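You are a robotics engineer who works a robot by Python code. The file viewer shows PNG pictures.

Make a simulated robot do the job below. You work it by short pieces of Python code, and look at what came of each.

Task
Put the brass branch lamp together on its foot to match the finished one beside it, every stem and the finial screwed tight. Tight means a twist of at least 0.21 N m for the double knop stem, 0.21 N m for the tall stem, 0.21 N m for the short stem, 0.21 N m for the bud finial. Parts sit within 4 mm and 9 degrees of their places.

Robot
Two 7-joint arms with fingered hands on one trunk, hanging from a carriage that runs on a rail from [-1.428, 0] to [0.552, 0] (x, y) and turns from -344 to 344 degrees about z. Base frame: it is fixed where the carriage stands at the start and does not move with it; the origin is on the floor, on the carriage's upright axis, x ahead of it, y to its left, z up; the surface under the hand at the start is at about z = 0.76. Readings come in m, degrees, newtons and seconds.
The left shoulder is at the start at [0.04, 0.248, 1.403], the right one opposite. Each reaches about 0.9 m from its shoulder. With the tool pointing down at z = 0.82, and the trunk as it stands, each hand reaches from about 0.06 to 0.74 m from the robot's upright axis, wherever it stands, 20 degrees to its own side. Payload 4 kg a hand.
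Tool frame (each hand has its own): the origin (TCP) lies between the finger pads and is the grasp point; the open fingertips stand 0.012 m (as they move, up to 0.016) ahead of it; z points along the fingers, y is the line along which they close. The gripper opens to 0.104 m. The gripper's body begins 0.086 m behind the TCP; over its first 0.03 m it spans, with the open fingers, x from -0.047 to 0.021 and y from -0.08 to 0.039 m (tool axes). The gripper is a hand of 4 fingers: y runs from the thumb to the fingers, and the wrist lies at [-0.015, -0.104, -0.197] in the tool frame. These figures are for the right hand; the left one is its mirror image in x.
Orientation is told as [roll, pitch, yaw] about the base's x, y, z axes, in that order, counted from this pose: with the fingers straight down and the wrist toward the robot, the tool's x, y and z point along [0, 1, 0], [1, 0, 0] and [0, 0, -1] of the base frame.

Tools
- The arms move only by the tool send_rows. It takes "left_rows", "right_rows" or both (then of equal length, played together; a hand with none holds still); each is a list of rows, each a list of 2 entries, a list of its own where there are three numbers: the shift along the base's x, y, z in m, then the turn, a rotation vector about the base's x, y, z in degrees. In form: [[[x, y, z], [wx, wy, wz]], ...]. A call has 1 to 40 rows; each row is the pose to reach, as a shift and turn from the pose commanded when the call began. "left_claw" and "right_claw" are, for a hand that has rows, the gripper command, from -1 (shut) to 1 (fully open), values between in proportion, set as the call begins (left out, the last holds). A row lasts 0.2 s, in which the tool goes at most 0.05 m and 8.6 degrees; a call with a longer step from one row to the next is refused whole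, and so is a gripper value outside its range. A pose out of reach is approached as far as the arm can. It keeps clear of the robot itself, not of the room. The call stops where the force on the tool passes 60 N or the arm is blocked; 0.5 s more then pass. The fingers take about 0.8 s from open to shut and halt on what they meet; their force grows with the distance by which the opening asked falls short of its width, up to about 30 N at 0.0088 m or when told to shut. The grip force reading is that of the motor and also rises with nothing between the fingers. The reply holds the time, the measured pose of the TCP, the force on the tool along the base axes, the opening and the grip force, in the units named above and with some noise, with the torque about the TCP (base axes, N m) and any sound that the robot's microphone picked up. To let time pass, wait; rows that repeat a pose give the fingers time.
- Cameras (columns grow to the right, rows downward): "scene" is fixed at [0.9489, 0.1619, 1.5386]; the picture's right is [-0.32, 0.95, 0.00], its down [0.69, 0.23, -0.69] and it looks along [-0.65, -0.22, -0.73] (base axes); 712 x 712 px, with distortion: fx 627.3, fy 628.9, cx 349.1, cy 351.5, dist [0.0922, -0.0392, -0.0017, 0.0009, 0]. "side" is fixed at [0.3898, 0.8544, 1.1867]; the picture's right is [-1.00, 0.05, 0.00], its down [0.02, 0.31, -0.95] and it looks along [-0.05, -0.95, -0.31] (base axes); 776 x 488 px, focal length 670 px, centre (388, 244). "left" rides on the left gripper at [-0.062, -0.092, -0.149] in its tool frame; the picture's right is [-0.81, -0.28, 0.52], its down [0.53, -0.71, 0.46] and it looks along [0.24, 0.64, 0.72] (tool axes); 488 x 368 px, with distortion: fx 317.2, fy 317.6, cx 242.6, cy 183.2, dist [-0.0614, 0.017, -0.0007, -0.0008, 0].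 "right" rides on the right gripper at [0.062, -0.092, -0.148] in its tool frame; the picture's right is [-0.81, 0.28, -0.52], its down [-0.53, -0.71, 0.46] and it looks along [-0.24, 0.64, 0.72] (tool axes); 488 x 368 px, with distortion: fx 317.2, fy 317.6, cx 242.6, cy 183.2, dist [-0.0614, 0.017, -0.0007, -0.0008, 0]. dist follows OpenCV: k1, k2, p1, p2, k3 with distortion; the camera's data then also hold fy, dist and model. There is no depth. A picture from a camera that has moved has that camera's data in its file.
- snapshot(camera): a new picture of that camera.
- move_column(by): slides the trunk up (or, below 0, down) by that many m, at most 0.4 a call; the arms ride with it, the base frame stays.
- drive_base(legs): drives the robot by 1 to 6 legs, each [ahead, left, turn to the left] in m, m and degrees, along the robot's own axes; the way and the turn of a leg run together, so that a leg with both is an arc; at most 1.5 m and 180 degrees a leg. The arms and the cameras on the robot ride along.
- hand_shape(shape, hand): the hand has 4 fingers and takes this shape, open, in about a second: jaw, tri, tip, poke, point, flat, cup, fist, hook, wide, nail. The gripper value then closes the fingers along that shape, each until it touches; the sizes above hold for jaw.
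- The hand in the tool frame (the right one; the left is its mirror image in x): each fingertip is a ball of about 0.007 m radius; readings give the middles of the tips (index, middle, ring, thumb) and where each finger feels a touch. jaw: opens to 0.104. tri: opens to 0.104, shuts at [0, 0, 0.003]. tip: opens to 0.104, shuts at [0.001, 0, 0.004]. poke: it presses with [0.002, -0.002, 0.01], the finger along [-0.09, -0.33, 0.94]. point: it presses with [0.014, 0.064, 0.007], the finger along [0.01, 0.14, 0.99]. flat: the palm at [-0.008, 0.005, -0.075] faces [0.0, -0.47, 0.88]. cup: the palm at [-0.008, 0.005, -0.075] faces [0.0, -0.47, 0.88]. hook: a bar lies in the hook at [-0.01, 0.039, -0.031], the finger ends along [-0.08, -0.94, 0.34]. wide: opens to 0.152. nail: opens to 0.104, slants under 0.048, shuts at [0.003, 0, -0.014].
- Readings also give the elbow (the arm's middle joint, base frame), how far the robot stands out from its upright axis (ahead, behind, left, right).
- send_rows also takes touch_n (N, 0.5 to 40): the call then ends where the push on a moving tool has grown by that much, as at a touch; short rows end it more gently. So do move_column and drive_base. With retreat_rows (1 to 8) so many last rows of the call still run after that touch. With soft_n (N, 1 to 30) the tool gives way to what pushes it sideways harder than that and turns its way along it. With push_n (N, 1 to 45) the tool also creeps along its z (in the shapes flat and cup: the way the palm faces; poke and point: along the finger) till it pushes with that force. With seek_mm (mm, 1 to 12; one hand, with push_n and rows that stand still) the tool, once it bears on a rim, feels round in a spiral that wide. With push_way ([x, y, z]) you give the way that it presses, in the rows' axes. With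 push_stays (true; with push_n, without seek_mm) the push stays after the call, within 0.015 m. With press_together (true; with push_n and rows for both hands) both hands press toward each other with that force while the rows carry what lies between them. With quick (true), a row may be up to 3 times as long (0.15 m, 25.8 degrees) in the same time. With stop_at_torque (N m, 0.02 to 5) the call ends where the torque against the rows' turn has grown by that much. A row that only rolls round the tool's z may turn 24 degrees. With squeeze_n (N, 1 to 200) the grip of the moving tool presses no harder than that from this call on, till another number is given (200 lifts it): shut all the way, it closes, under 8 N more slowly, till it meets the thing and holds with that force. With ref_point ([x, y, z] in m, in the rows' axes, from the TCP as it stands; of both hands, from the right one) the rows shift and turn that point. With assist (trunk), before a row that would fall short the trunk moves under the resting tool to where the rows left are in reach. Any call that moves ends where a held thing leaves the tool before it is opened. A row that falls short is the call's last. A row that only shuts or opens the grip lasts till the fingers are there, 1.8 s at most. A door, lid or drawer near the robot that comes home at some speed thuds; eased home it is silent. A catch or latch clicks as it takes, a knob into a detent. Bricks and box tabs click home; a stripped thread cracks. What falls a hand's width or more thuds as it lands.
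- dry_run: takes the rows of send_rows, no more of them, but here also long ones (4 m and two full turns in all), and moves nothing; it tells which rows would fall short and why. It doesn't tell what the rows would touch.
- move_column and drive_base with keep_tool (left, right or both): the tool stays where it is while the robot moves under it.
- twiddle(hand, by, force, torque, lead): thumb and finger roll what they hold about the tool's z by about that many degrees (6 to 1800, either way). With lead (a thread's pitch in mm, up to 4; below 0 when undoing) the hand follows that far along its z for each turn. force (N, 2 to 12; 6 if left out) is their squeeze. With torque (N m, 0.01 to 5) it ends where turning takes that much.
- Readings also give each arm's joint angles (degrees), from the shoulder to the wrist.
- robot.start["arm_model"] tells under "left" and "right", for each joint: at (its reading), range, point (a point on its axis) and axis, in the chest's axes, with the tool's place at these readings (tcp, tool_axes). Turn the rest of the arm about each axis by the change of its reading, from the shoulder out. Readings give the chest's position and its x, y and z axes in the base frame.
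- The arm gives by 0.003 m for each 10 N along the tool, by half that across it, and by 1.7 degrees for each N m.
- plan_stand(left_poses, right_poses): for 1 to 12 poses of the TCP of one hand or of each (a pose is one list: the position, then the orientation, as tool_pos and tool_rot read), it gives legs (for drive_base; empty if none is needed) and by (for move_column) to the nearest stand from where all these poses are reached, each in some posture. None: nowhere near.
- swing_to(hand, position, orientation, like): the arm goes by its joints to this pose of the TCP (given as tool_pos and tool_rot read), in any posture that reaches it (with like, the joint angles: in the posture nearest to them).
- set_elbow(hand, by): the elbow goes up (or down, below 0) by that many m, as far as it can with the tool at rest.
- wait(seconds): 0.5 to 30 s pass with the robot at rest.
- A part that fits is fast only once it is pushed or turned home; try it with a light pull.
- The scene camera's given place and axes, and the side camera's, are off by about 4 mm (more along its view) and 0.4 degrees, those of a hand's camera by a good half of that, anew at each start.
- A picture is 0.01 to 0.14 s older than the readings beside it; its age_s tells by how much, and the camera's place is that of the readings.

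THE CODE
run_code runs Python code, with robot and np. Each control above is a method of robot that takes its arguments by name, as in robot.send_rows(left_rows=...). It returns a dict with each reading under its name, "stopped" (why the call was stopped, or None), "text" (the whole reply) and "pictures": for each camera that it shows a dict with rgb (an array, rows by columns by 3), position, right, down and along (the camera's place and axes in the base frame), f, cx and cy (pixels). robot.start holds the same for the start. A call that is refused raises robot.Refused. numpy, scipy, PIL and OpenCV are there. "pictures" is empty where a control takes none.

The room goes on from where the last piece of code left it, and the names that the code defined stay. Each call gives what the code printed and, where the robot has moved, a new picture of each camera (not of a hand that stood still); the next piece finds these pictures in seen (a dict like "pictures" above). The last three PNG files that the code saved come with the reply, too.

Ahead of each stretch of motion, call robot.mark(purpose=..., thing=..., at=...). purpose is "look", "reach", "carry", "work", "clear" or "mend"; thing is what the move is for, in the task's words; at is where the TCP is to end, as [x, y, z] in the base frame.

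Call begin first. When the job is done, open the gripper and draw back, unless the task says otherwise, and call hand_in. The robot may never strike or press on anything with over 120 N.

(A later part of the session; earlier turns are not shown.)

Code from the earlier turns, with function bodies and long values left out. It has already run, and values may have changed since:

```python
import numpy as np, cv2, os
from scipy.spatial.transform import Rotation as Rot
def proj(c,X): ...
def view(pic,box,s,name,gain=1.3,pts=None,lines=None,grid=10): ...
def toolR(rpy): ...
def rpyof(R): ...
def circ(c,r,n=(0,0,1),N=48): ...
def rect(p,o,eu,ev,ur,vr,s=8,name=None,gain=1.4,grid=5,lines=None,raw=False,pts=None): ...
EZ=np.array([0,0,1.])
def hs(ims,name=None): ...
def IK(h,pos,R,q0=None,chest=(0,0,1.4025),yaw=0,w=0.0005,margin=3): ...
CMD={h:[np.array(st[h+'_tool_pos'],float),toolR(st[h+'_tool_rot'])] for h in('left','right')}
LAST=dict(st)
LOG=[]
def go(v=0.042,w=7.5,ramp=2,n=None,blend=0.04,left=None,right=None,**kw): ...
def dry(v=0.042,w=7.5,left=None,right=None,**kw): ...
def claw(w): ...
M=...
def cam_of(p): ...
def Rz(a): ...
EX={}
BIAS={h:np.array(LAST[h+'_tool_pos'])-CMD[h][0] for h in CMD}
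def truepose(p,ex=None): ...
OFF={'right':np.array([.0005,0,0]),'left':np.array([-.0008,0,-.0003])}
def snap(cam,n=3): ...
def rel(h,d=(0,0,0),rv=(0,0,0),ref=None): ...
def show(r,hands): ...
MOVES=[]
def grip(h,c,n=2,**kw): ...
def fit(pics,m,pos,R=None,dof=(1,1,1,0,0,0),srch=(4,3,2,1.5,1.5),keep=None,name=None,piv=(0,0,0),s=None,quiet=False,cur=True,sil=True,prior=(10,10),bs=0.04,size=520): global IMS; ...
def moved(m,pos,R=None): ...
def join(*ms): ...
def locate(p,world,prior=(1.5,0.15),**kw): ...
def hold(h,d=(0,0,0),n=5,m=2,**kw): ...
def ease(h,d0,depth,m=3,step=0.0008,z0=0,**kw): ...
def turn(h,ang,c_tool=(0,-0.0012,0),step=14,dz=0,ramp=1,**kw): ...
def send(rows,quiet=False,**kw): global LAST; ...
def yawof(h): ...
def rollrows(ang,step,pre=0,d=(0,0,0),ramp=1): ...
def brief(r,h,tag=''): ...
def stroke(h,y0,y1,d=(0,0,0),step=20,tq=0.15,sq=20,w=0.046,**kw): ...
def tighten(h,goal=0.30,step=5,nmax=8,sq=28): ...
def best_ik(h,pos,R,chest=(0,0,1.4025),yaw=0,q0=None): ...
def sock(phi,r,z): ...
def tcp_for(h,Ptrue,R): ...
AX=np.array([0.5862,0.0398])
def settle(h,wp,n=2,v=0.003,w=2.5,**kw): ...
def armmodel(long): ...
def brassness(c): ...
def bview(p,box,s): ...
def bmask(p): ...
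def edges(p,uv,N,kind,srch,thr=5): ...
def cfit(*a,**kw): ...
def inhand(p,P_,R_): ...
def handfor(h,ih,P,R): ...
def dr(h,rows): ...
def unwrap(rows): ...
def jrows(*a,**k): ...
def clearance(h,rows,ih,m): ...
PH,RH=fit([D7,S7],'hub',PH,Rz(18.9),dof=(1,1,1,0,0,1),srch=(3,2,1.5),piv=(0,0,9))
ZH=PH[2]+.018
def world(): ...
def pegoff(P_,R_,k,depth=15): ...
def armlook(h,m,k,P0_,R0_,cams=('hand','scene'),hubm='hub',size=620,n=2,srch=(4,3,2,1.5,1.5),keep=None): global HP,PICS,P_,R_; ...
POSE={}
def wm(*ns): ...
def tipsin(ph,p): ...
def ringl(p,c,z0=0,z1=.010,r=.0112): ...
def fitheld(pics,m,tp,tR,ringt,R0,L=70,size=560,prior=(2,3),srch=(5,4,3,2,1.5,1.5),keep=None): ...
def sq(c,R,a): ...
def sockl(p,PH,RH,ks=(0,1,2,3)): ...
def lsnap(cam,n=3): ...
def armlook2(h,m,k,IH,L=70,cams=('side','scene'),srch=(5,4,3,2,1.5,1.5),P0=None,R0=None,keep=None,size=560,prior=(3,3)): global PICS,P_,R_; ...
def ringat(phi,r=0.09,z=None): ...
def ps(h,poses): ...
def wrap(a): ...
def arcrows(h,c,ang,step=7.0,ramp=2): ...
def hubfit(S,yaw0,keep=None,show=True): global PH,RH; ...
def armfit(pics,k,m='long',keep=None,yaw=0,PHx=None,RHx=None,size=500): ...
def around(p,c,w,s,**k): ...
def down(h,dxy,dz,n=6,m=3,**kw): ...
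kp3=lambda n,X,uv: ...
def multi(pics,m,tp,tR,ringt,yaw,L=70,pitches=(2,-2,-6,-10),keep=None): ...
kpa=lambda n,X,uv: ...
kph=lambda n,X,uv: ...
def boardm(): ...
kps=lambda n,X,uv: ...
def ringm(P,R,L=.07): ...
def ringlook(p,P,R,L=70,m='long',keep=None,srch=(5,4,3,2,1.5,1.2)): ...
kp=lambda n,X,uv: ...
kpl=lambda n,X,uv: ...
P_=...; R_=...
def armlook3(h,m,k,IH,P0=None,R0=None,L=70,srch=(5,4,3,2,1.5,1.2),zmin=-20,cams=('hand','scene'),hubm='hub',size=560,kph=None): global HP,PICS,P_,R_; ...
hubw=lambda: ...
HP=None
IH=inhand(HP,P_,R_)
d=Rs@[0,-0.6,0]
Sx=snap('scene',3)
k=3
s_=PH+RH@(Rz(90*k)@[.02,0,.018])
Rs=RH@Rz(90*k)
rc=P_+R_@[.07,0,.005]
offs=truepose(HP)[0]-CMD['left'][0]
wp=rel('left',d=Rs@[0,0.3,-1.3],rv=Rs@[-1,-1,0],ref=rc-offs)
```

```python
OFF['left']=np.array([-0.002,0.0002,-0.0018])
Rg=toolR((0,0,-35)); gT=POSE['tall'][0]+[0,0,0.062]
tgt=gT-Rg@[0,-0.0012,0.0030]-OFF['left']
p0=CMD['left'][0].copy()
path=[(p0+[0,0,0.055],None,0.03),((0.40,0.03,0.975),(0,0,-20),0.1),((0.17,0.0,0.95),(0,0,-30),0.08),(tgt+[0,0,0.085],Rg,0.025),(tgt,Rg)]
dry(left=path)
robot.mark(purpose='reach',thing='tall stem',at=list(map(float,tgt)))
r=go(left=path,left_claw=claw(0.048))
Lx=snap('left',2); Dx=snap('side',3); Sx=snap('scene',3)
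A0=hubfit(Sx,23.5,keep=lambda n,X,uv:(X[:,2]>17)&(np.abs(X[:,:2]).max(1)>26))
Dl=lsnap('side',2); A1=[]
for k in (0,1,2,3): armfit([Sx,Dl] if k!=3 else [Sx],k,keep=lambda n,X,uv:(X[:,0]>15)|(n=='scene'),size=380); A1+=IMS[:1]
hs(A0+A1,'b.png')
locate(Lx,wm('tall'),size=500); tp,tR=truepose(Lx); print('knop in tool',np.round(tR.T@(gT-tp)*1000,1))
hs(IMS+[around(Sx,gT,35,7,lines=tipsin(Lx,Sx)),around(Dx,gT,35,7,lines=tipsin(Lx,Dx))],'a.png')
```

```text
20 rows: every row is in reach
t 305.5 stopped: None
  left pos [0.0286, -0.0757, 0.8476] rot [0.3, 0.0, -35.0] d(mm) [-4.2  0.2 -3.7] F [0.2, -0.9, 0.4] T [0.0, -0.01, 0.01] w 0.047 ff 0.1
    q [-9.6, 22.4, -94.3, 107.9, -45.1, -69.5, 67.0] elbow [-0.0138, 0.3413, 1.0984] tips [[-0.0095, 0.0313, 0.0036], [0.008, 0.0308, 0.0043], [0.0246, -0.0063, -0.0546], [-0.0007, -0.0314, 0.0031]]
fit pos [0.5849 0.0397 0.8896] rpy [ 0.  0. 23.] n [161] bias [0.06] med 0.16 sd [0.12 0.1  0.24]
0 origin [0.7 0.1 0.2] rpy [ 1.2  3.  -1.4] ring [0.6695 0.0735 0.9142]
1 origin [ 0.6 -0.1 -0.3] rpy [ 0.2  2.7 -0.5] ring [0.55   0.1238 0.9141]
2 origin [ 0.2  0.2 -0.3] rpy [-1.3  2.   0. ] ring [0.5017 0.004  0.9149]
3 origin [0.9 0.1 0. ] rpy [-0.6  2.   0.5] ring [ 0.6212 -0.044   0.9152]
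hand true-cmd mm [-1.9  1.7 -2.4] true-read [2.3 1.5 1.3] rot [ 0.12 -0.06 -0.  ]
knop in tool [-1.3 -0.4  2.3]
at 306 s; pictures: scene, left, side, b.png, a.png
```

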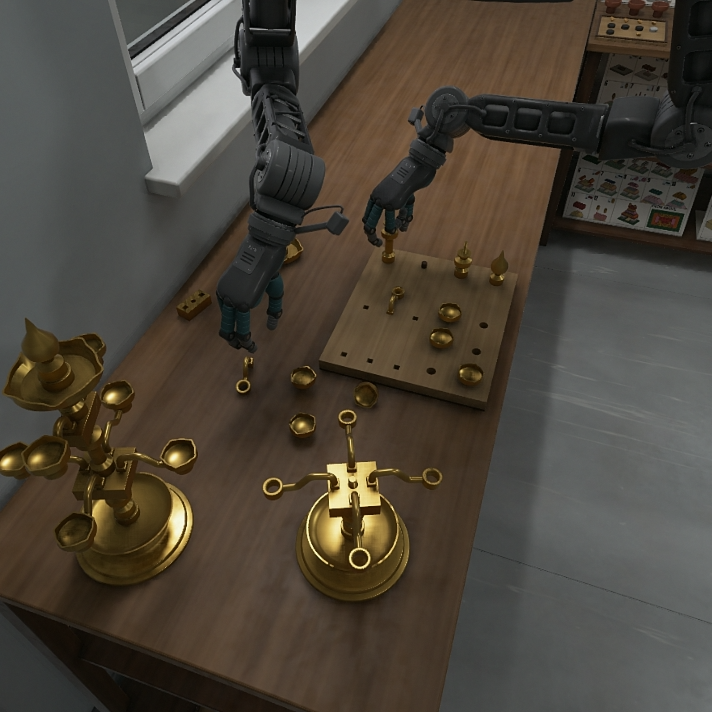

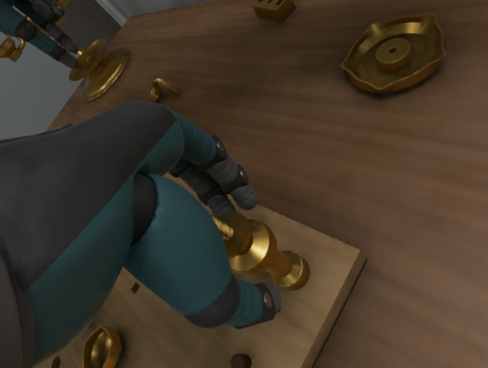

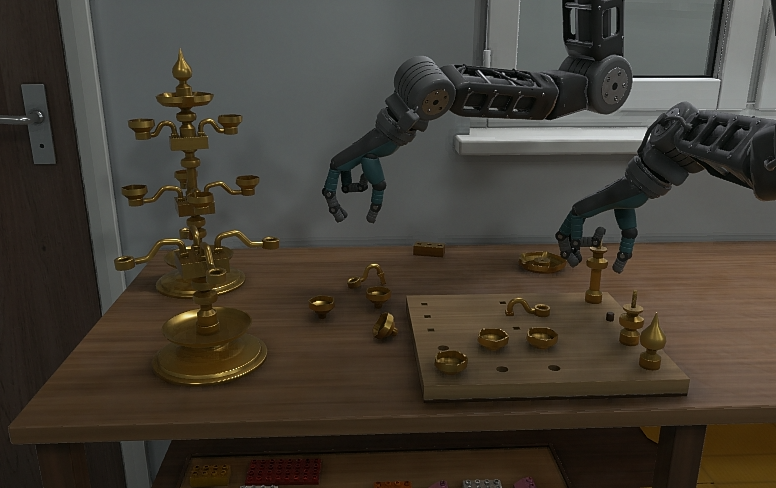

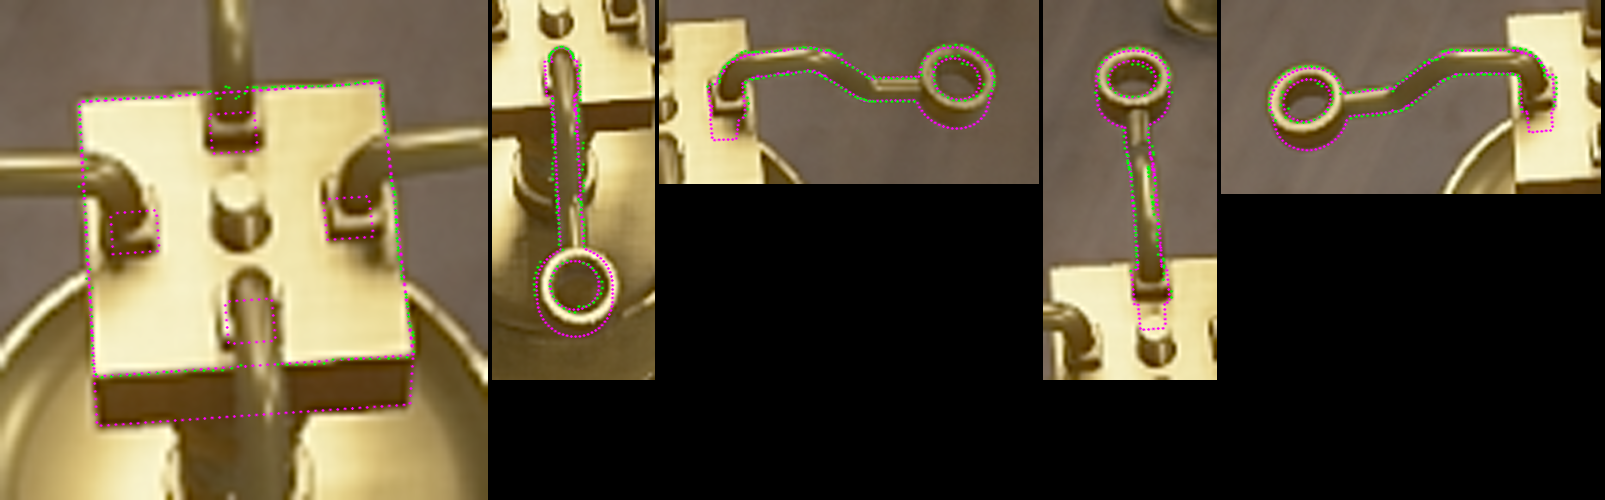

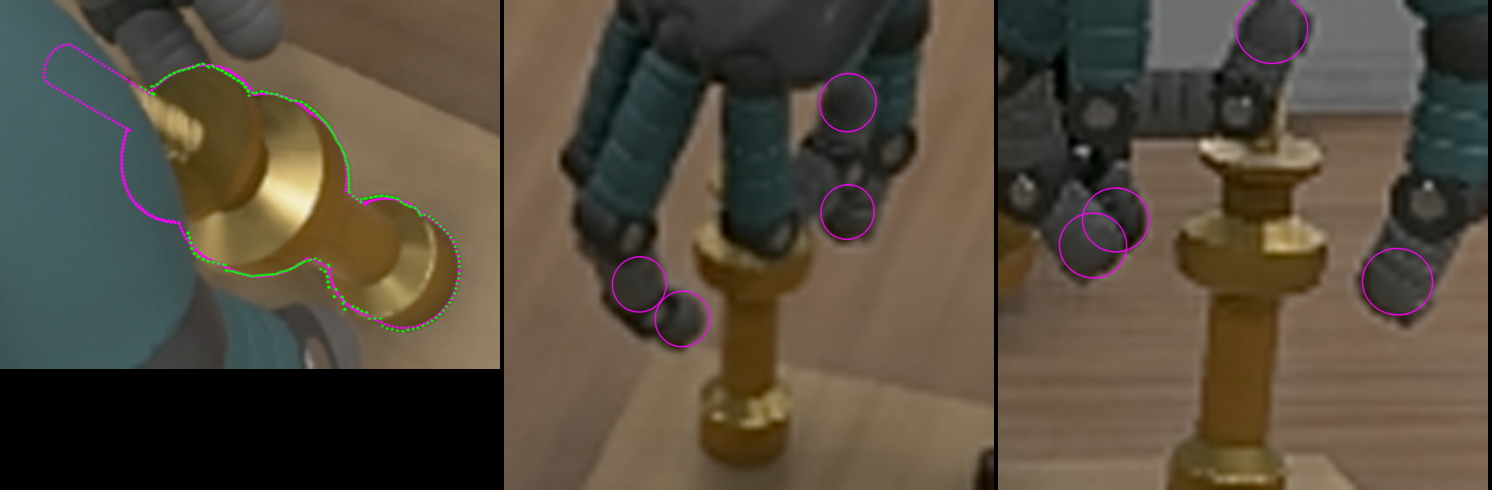

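```python
d=tR@[-1.2,0.5,-0.9]
r=hold('left',d,n=5,m=1,left_claw=-1,squeeze_n=18)
t=r.get('left_touch'); ok=t is not None and all(t[i] is not None and 0.0<t[i][2]<0.007 for i in(0,1,3)) and r['left_finger_force']>12
print(ok)
if ok:
    robot.mark(purpose='carry',thing='tall stem onto the stud above the square hub',at=[0.588,0.04,0.98])
    rows=np.zeros((7,6)); rows[:,2]=np.cumsum([2,4,6,10,14,14,8])/1000
    r=send({'left':rows})
Lx=snap('left',2); Dx=snap('side',3); Sx=snap('scene',3)
tp,tR=truepose(Lx)
P_,R_=fit([Dx,Sx,Lx],'tall',tp+tR@[0,-0.001,0.0032]-[0,0,0.062],dof=(1,1,1,1,1,0),piv=(0,0,62),srch=(5,4,3,2,1.5),prior=(2,4),size=520,keep=lambda n,X,uv:(X[:,2]<56)|(n=='left'),name='a.png')
IH=inhand(Lx,P_,R_); print('knop',(IH[0]+IH[1]@[0,0,.062])*1000,'axis',IH[1][:,2])
```

```text
t 307.2 stopped: None
  left pos [0.0293, -0.0763, 0.8489] rot [0.3, 0.0, -35.0] d(mm) [-3.3  0.9 -3.3] F [0.1, 0.4, 0.3] T [0.02, -0.02, 0.01] w 0.0219 ff 13.0
    q [-9.6, 22.0, -94.3, 107.8, -45.1, -69.7, 66.7] elbow [-0.01, 0.3397, 1.0964] tips [[-0.0089, 0.0147, 0.004], [0.0081, 0.0159, 0.0041], [0.0261, -0.0067, -0.0589], [0.0001, -0.0232, 0.003]]
  | left_mean force: [0.25, 0.01, 0.25]
  | left_touch: [[-0.0062, 0.0114, 0.0043], [0.0075, 0.0119, 0.0041], -, [-0.0008, -0.0178, 0.0034]]
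  | right_mean force: [0.18, 0.05, -0.03]
True
t 309.1 stopped: None
  left pos [0.0279, -0.077, 0.9076] rot [0.3, 0.0, -35.0] d(mm) [-4.7  0.2 -2.6] F [0.9, -0.7, -2.3] T [-0.02, -0.03, 0.02] w 0.0182 ff 18.3
    q [-10.6, 22.8, -95.1, 117.8, -44.5, -76.8, 60.4] elbow [-0.0208, 0.3448, 1.0984] tips [[-0.0087, 0.0142, 0.0039], [0.0095, 0.0152, 0.0039], [0.0248, -0.0036, -0.0655], [0.0001, -0.0232, 0.003]]
  | left_touch: [[-0.0058, 0.0095, 0.0043], [0.0078, 0.0115, 0.0039], -, [-0.0001, -0.0182, 0.003]]
fit pos [ 0.0302 -0.0756  0.8425] rpy [-0.5 -0.6  0. ] n [68, 51, 195] bias [ 0.05 -0.01  0.18] med 0.21 sd [0.14 0.08 0.18 0.09 0.16]
knop [ 1.0136 -1.9171  3.9474] axis [ 0.0069 -0.0133 -0.9999]
at 309 s; pictures: scene, left, side, a.png
```

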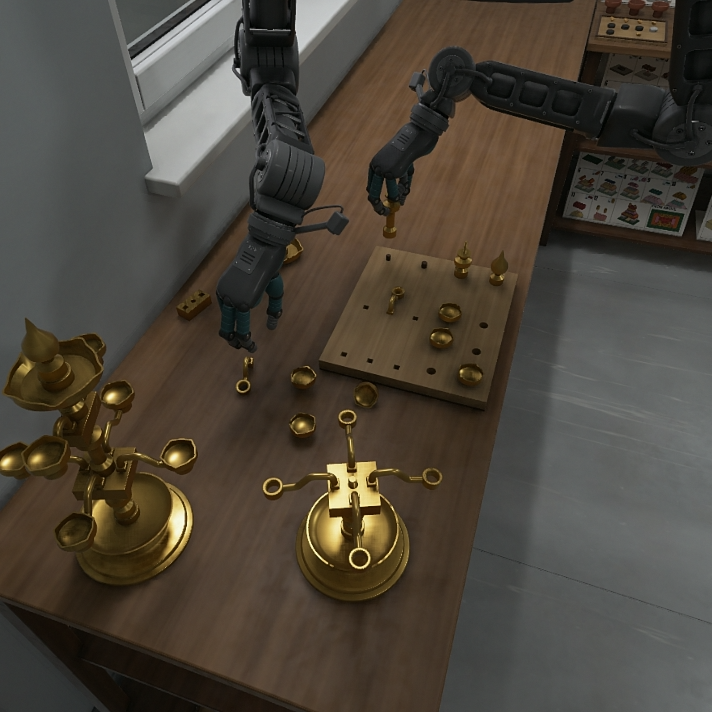

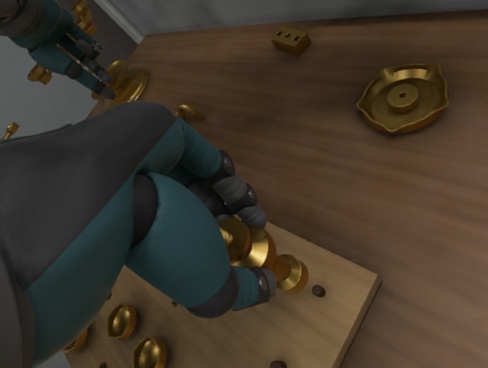

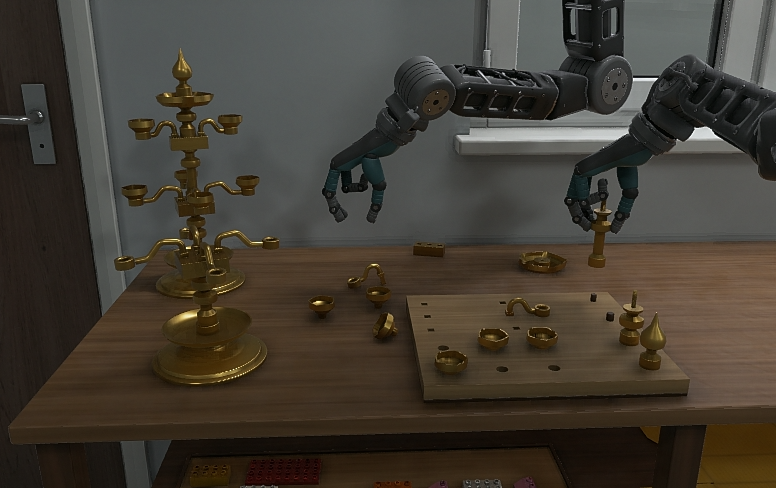

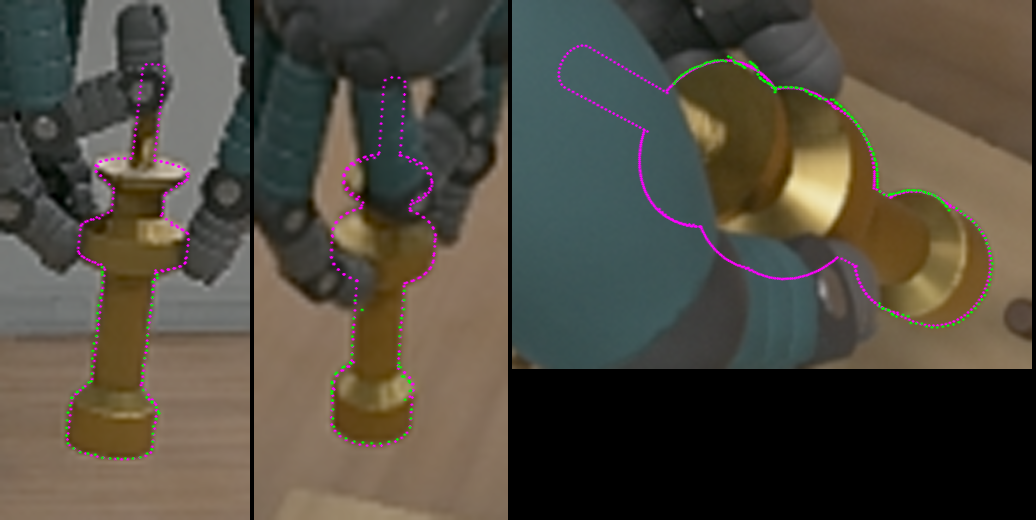

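```python
def sweep(h,pos,chest,yaw,y0=0,q0=None):
    q0=q0 if q0 is not None else [26.5,11.7,-42.1,79.8,13.2,-58,21]
    out={}
    for sg in(1,-1):
        q=np.array(q0,float); y=y0
        while abs(y-y0)<330:
            qn,e,er,pts=IK(h,np.array(pos),toolR((0,0,y)),q0=q,chest=chest,yaw=yaw,margin=4)
            if e>5e-4 or er>.3: break
            q=qn; out[y]=(q,pts[3]); y+=sg*10
    return out
for x,hd in((0,0),(0,-25),(0.06,-25),(0.12,-20)):
    for z in(0.975,1.04,1.10):
        o=sweep('left',(0.587,0.04,z),(x,0,1.4025),hd,y0=-20+hd-(hd%10))
        print(x,hd,z,min(o),max(o),np.round(o[min(o)][0]),np.round(o[max(o)][0]))
```

```text
0 0 0.975 -120 100 [  57.    1.  -46.   33.   75.  -88. -101.] [  58.  -19.  -47.   24.    4. -106.  134.]
0 0 1.04 -140 70 [  67.   -5.  -47.   22.   74. -102. -118.] [  38.  -16.  -31.   65.  -31. -111.   93.]
0 0 1.1 -150 60 [  73.   -6.  -47.   22.   73. -111. -123.] [  36.  -19.  -25.   75.  -39. -111.   75.]
0 -25 0.975 -220 90 [  63.   30.  -79.   60.   81. -111. -165.] [  24.  -17.    9.   79.  -56. -111.   99.]
0 -25 1.04 -230 70 [  76.   35.  -94.   71.   91. -111. -167.] [  20.  -14.    1.   95.  -55. -111.   76.]
0 -25 1.1 -230 60 [  88.   36. -104.   75.  101. -111. -166.] [  22.  -16.    1.  103.  -57. -111.   60.]
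0.06 -25 0.975 -240 80 [  62.   36.  -86.   82.   77. -111. -167.] [  11.  -17.   -0.   96.  -56. -111.   91.]
0.06 -25 1.04 -240 60 [  75.   39.  -95.   88.   89. -111. -164.] [   8.  -12.   -7.  110.  -53. -111.   70.]
0.06 -25 1.1 -240 50 [  88.   41. -103.   92.   99. -111. -162.] [  10.  -15.   -6.  118.  -56. -111.   53.]
0.12 -20 0.975 -250 70 [  64.   32.  -93.   91.   76. -111. -167.] [   1.  -14.  -15.  105.  -53. -111.   87.]
0.12 -20 1.04 -250 60 [  77.   34.  -99.   98.   87. -111. -163.] [   1.  -17.  -15.  115.  -58. -111.   70.]
0.12 -20 1.1 -250 40 [  88.   35. -104.  102.   97. -111. -162.] [   2.  -13.  -18.  126.  -52. -111.   49.]
at 309 s; pictures: none, as the robot has not moved
```

```python
STAND=np.array([0.,0.,0.])  # x, heading, (bookkeeping)
def drive(legs,**kw):
    global LAST
    a=np.array(LAST['robot x, y, heading']); c0=np.array(LAST['chest position'])
    r=robot.drive_base(legs=legs,**kw); LAST={**LAST,**r}; LOG.append(r)
    b=np.array(r['robot x, y, heading']); dR=Rz(b[2]-a[2])
    for h in('left','right'):
        if kw.get('keep_tool') in(h,'both'): continue
        CMD[h]=[dR@(CMD[h][0]-[a[0],0,0])+[b[0],0,0],dR@CMD[h][1]]; BIAS[h]=dR@BIAS[h]; OFF[h]=dR@OFF[h]
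    STAND[:2]=b[0],b[2]
    print(a,'->',b); show(r,['left','right']); return r
r=drive([[0,0,-25]])
print(r['chest position'],r['chest axes'],r['stands out'])
```

```text
[-0.0013 -0.0005  0.1   ] -> [  0.0007  -0.0005 -24.2   ]
t 310.6 stopped: None
  left pos [-0.0054, -0.0835, 0.907] rot [0.4, 0.0, -59.4] d(mm) [-5.2  0.8 -3.2] F [-0.2, -0.5, -3.2] T [-0.04, 0.02, 0.01] w 0.0182 ff 17.9
    q [-10.6, 22.7, -95.1, 117.7, -44.6, -76.8, 60.5] elbow [0.1248, 0.3252, 1.1012] tips [[-0.0087, 0.0142, 0.0039], [0.0095, 0.0152, 0.0039], [0.0248, -0.0036, -0.0655], [0.0001, -0.0232, 0.003]]
  right pos [0.2851, -0.3127, 0.8994] rot [0.0, 0.1, -43.9] d(mm) [-2.3  3.3 -0.6] F [0.5, 0.6, -0.5] T [0.0, -0.01, 0.0] w 0.0342 ff 0.1
    q [-16.9, 13.7, -25.0, 117.0, -23.3, -71.4, 51.2] elbow [-0.1505, -0.2729, 1.0904] tips [[0.0093, 0.0239, 0.0044], [-0.008, 0.0244, 0.0036], [-0.0253, -0.0067, -0.0564], [-0.0004, -0.0265, 0.0029]]
  | left_touch: [[-0.006, 0.0098, 0.0037], [0.007, 0.0107, 0.0042], -, [-0.001, -0.0181, 0.0027]]
[0.0008, 0.0005, 1.4028] [[0.911, -0.4125, 0.0], [0.4125, 0.911, -0.0001], [0.0001, 0.0, 1.0]] [0.446, 0.113, 0.406, 0.382]
at 311 s; pictures: scene, right, left, side
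```

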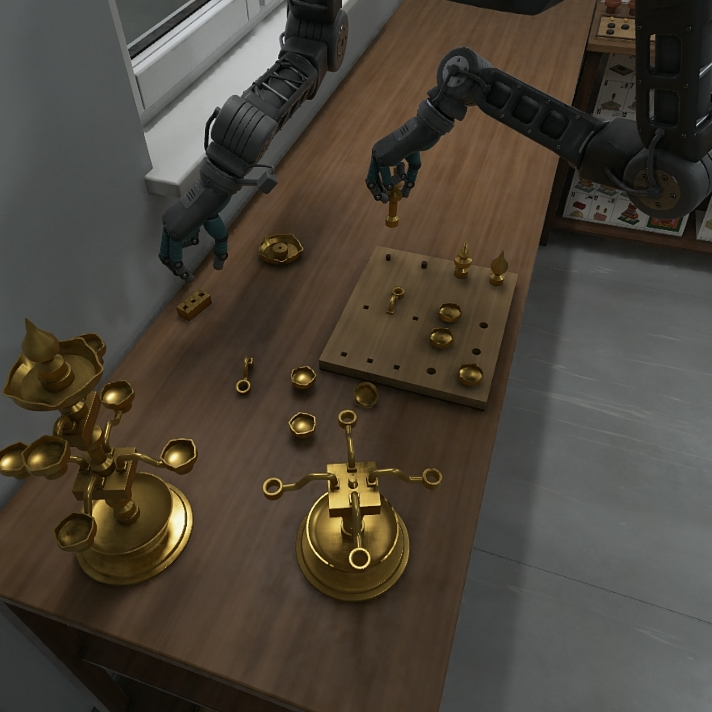

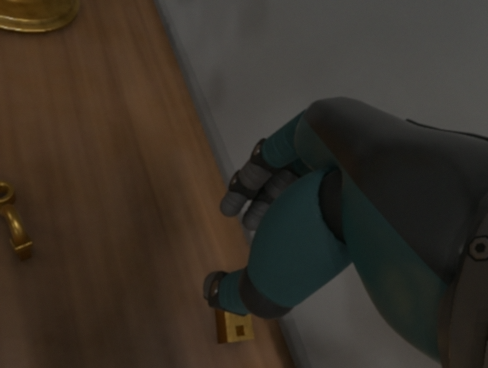

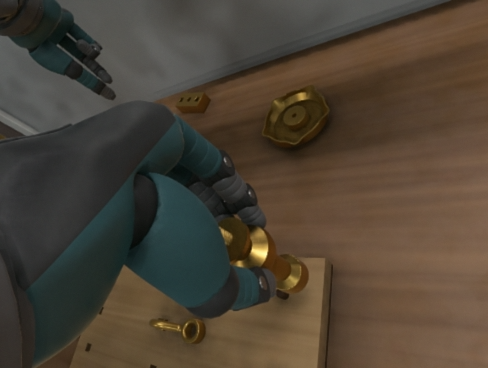

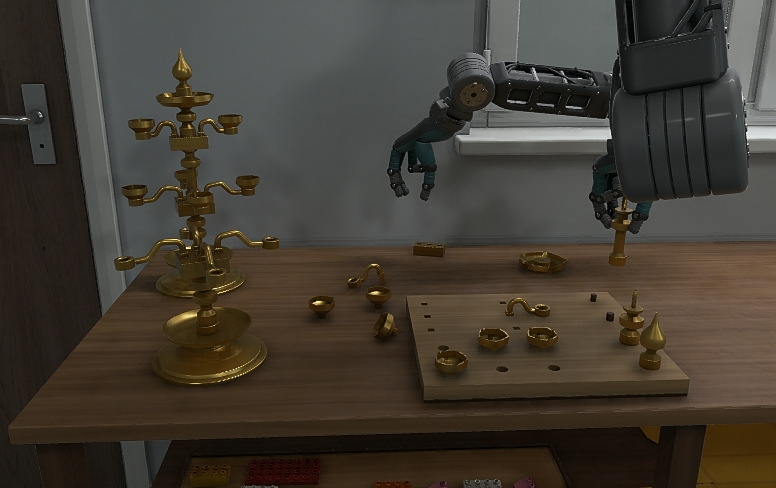

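```python
Sx=snap('scene',6); Dl=lsnap('side',6)
st=np.r_[AX,ZH+0.012]
def circl(p,c,r): return [proj(cam_of(p),circ(np.array(c),r,EZ))]
hs([rect(Sx,st,np.array([0.,1,0]),np.array([-1.,0,0]),(-12,12),(-12,12),25,raw=False,grid=2),view(Dl,(188,232,216,262),20,None,grid=0,gain=1.6,lines=circl(Dl,st,.004)+circl(Dl,st-[0,0,.012],.004))],'a.png')
```

```text
at 311 s; pictures: a.png
```

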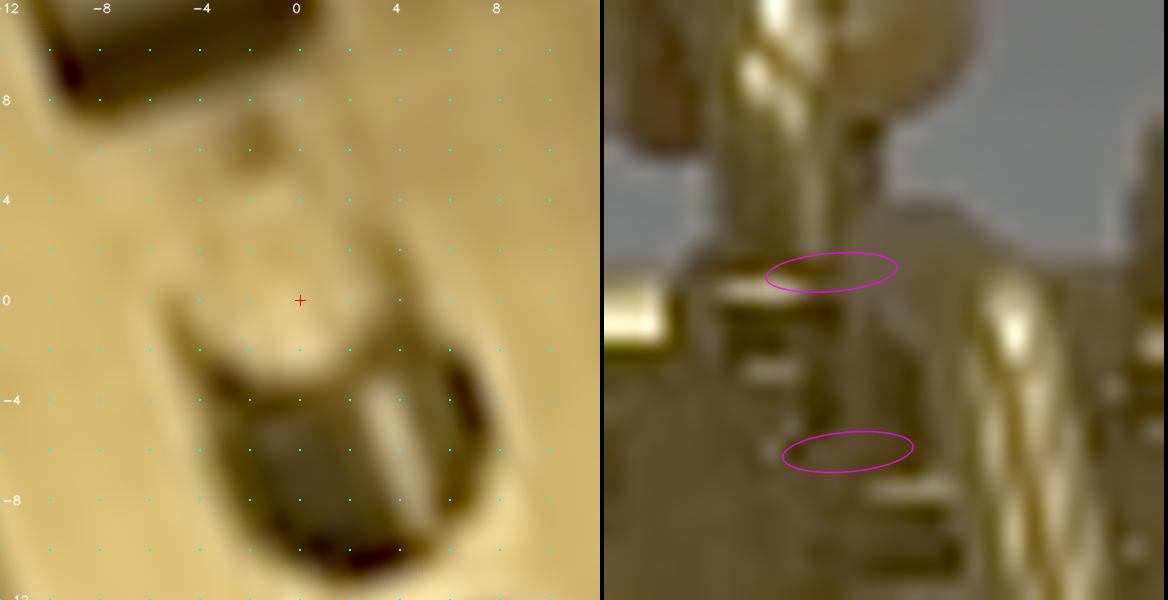

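```python
AXS=np.array([0.5853,0.0392])
OFF['left']=np.array([-0.004,0.0,-0.003])
def upright(ih,yaw):
    R=toolR((0,0,yaw)); z=R@ih[1][:,2]; ax=np.cross(z,EZ); return Rot.from_rotvec(ax).as_matrix()@R
Rg=upright(IH,50); tgt=np.r_[AXS,0.940]-Rg@IH[0]-OFF['left']; print(tgt,rpyof(Rg))
p0=CMD['left'][0].copy()
path=[((0.22,-0.04,0.97),(0,0,-15),0.1),(tgt+[-0.06,-0.005,0.025],(0,0,44),0.05),(tgt+[0,0,0.012],Rg,0.01),(tgt,Rg)]
dry(left=path)
r=go(left=path)
print(r['left joints allow a turn about the tool\'s z of'])
def stemlook2(m,IH,h='left',zmax=56,P0=None,R0=None,hand=True,piv=62,srch=(5,4,3,2,1.5),zmin=-1):
    global P_,R_,HP,PICS
    PICS=[lsnap('side',3),snap('scene',3)]; A=[]
    if hand:
        p=snap(h,2)
        if HP is not None and HP['name']==h and np.linalg.norm(HP['cmd'][0]-p['cmd'][0])<0.04: EX[id(p)]=EX.get(id(HP),np.zeros(6)).copy()
        HP=p; locate(p,hubw(),prior=(2,0.2),srch=(5,4,3,2,1.5),size=450); A=IMS[:1]; PICS.append(p)
        tp,tR=truepose(p)
    else: tp,tR=CMD[h][0]+OFF[h],CMD[h][1]
    if P0 is None: P0=tp+tR@IH[0]; R0=tR@IH[1]
    P_,R_=fit(PICS,m,P0,R0,dof=(1,1,1,1,1,0),piv=(0,0,piv/2),srch=srch,prior=(2,3),size=480,keep=lambda n,X,uv:((X[:,2]<zmax)&(X[:,2]>zmin))|(n==h))
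    print('bottom off axis mm',np.round((P_[:2]-AXS)*1000,2),'z',round(P_[2],4),'lean deg',np.round(np.degrees(R_[:2,2]),2)); hs(A+IMS,'a.png')
HP=None; stemlook2('tall',IH)
```

```text
[0.5914 0.04   1.0089] [ 0.3944  0.7614 50.0026]
18 rows: every row is in reach
t 314.6 stopped: None
  left pos [0.5848, 0.0411, 1.0067] rot [0.9, 0.9, 49.6] d(mm) [-6.6  1.1 -2.2] F [0.3, -0.9, -3.5] T [0.04, -0.01, -0.03] w 0.0182 ff 18.0
    q [16.4, 11.5, -19.1, 99.7, -21.8, -111.1, 81.2] elbow [0.269, 0.2094, 1.1067] tips [[-0.0087, 0.0142, 0.0039], [0.01, 0.0156, 0.004], [0.0248, -0.0036, -0.0655], [0.0012, -0.0219, 0.0018]]
  | left_touch: [[-0.0065, 0.011, 0.0048], [0.0083, 0.0108, 0.0041], -, [-0.0002, -0.017, 0.0032]]
[280.0, -30.0]
hand true-cmd mm [-5.5  1.5 -2.9] true-read [ 1.1  0.4 -0.7] rot [0.16 0.02 0.04]
fit pos [0.5828 0.0405 0.941 ] rpy [ 0.8  0.3 84.6] n [57, 54, 194] bias [ 0.   -0.02  0.22] med 0.28 sd [0.06 0.13 0.24 0.18 0.11]
bottom off axis mm [-2.52  1.34] z 0.941 lean deg [0.84 0.19]
at 315 s; pictures: scene, left, side, a.png
```

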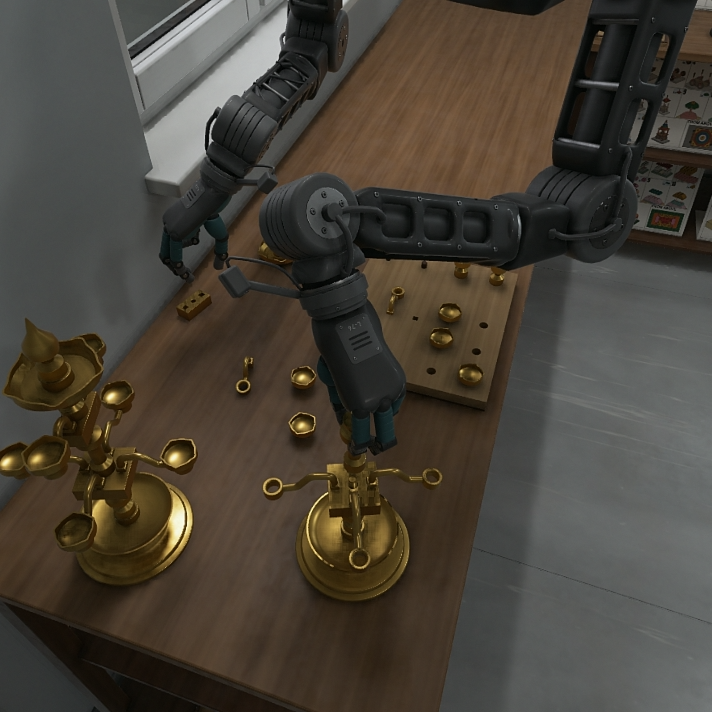

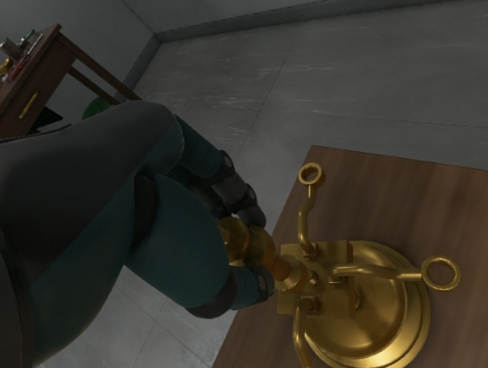

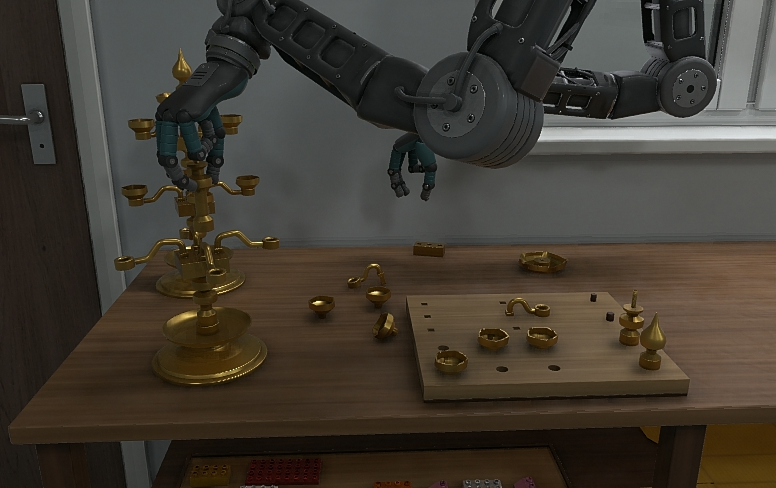

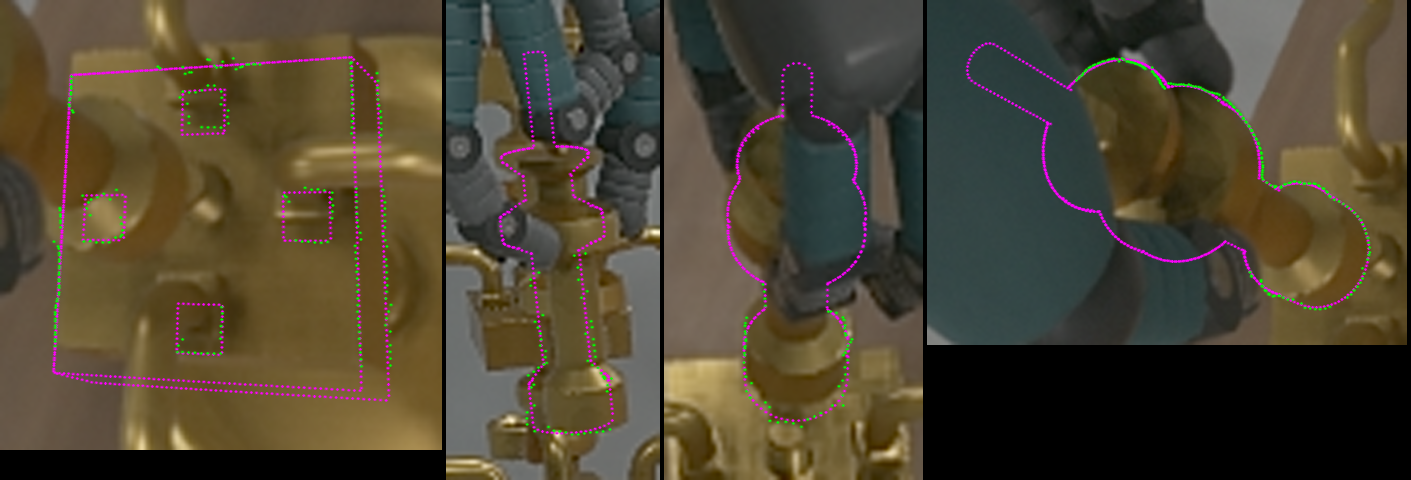

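```python
ARM={}
for k in (0,1,2,3): ARM[k]=armfit([Sx,Dl] if k!=3 else [Sx],k,keep=lambda n,X,uv:(X[:,0]>15)|(n=='scene'),size=380)
def nopeg(m): return dict(prims=M[m]['prims'][:-1],curves=M[m]['curves'])
def hubw(): 
    hb=dict(prims=M['hub']['prims'],curves=M['hub']['curves'][:1] if False else [])
    return join(moved(hb,PH,RH),*[moved(nopeg('long'),*ARM[k]) for k in ARM])
EX[id(HP)]=np.r_[-0.005,0.002,0,0,0,0]
locate(HP,hubw(),prior=(4,0.3),srch=(8,6,4,3,2,1.5),size=600); A_=IMS[:1]
tp,tR=truepose(HP)
P_,R_=fit(PICS,'tall',tp+tR@IH[0],tR@IH[1],dof=(1,1,1,1,1,0),piv=(0,0,31),srch=(4,3,2,1.5),prior=(2,3),size=480,keep=lambda n,X,uv:(X[:,2]<56)|(n=='left'))
print('bottom off axis mm',np.round((P_[:2]-AXS)*1000,2),'z',round(P_[2],4),'lean deg',np.round(np.degrees(R_[:2,2]),2)); hs(A_+IMS,'a.png')
```

```text
0 origin [0.7 0.1 0.2] rpy [ 1.4  2.9 -1.3] ring [0.6694 0.0736 0.9143]
1 origin [ 0.6 -0.1 -0.1] rpy [-0.1  2.7 -0.5] ring [0.55   0.1238 0.9141]
2 origin [ 0.2  0.1 -0.4] rpy [-1.4  2.1  0.2] ring [0.5017 0.0038 0.9147]
3 origin [0.9 0.1 0. ] rpy [-0.6  1.7  0.7] ring [ 0.6214 -0.0439  0.9156]
hand true-cmd mm [-9.3  0.6 -0.9] true-read [-2.8 -0.4  1.3] rot [-0.68  0.73  0.21]
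fit pos [0.5783 0.0394 0.9414] rpy [ 1.5  1.7 84.8] n [77, 57, 193] bias [0.25 0.22 0.24] med 0.27 sd [0.06 0.1  0.17 0.18 0.11]
bottom off axis mm [-6.99  0.21] z 0.9414 lean deg [1.62 1.57]
at 315 s; pictures: a.png
```

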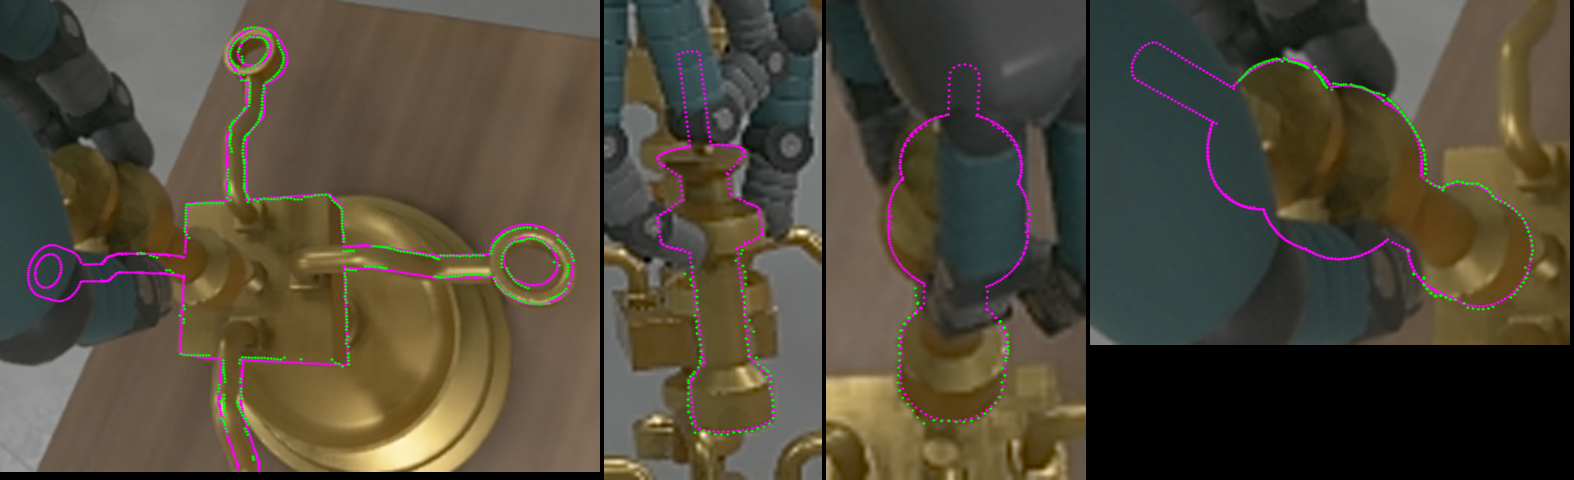

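```python
offs=truepose(HP)[0]-CMD['left'][0]; IH=inhand(HP,P_,R_)
w1=rel('left',d=(6.5,-0.2,-4),rv=(0.7,-1.3,0),ref=P_-offs); w2=(w1[0]+[0,0,-0.014],w1[1])
r=go(left=[w1+(0.003,),w2],v=0.005,ramp=1)
stemlook2('tall',IH,srch=(4,3,2,1.5))
```

```text
t 316.1 stopped: None
  left pos [0.5898, 0.0417, 0.9893] rot [0.0, -0.4, 49.9] d(mm) [-6.5  2.7 -1.7] F [0.6, -0.9, -2.0] T [0.01, -0.02, -0.03] w 0.0182 ff 18.4
    q [15.9, 11.2, -19.5, 97.0, -23.0, -107.9, 83.3] elbow [0.2646, 0.2094, 1.1029] tips [[-0.0087, 0.0142, 0.0039], [0.01, 0.0156, 0.004], [0.0248, -0.0036, -0.0655], [0.0012, -0.0219, 0.0018]]
  | left_touch: [[-0.0056, 0.0107, 0.0042], [0.0084, 0.0113, 0.0032], -, [-0.0001, -0.0173, 0.0034]]
hand true-cmd mm [-7.4  1.4  0.8] true-read [-0.9 -1.3  2.5] rot [-0.99  1.05  0.12]
fit pos [0.5871 0.0392 0.9238] rpy [-0.2  2.3 85. ] n [67, 56, 199] bias [0.08 0.14 0.31] med 0.32 sd [0.07 0.13 0.24 0.21 0.11]
bottom off axis mm [ 1.76 -0.02] z 0.9238 lean deg [0.05 2.32]
at 316 s; pictures: scene, left, side, a.png
```

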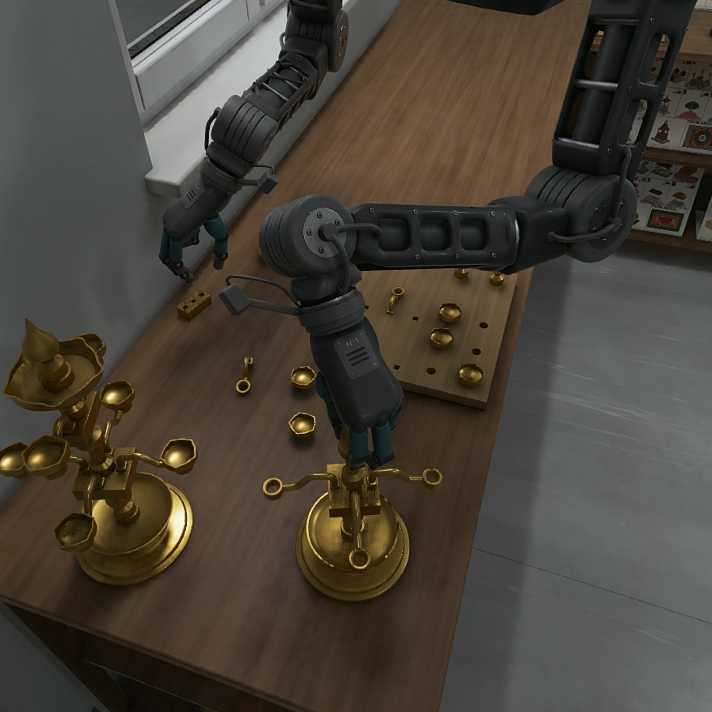

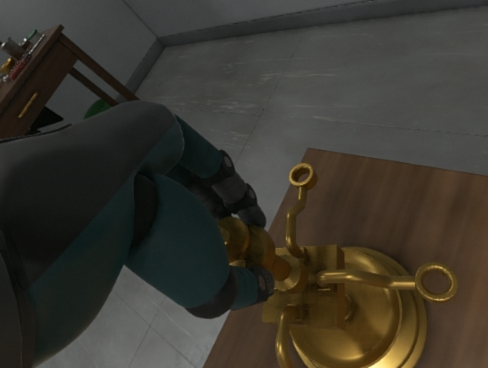

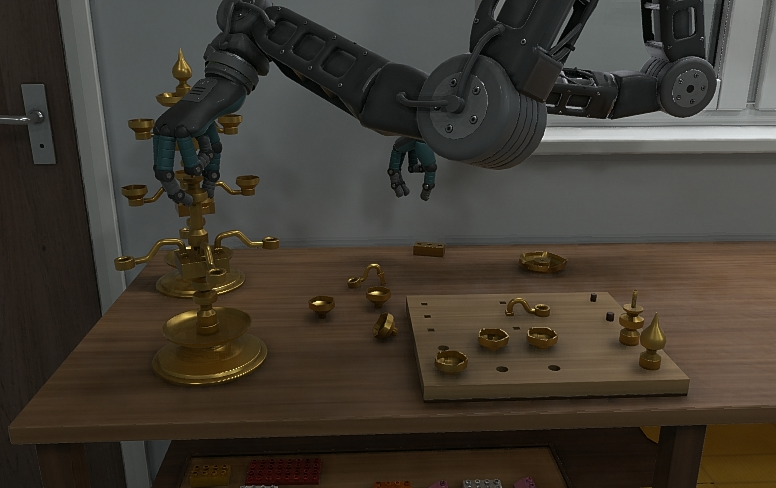

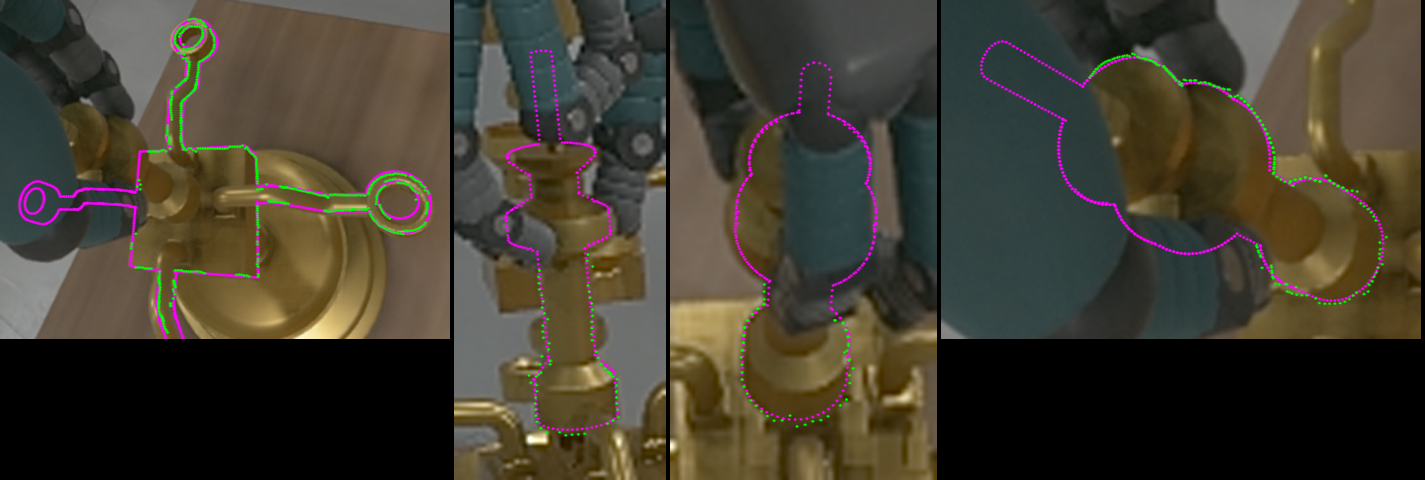

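```python
PICS=[lsnap('side',5),snap('scene',5)]
def kst(n,X,uv):
    if n=='side': return (X[:,2]<56)|((X[:,2]>70)&(X[:,2]<85))
    return (X[:,2]<22)|((uv[:,0]<uv[:,0].mean()-4)&(X[:,2]<85))
Pq,Rq=fit(PICS,'tall',np.r_[AXS+[0.0015,0],0.9228],np.eye(3),dof=(1,1,1,1,1,0),piv=(0,0,31),srch=(3,2,1.5,1.2),prior=(2,3),size=760,keep=kst)
print('bottom off axis mm',np.round((Pq[:2]-AXS)*1000,2),'z',round(Pq[2],4),'lean deg',np.round(np.degrees(Rq[:2,2]),2))
hs(IMS+[view(PICS[0],(178,205,222,268),12,None,grid=0,gain=1.7,lines=[proj(cam_of(PICS[0]),np.array([np.r_[AXS,0.89],np.r_[AXS,0.96]]))])],'a.png')
```

```text
fit pos [0.5872 0.0396 0.9227] rpy [ 0.3 -0.5 -0. ] n [115, 120] bias [0.05 0.11] med 0.21 sd [0.12 0.12 0.17 0.18 0.19]
bottom off axis mm [1.92 0.38] z 0.9227 lean deg [-0.55 -0.33]
at 316 s; pictures: a.png
```

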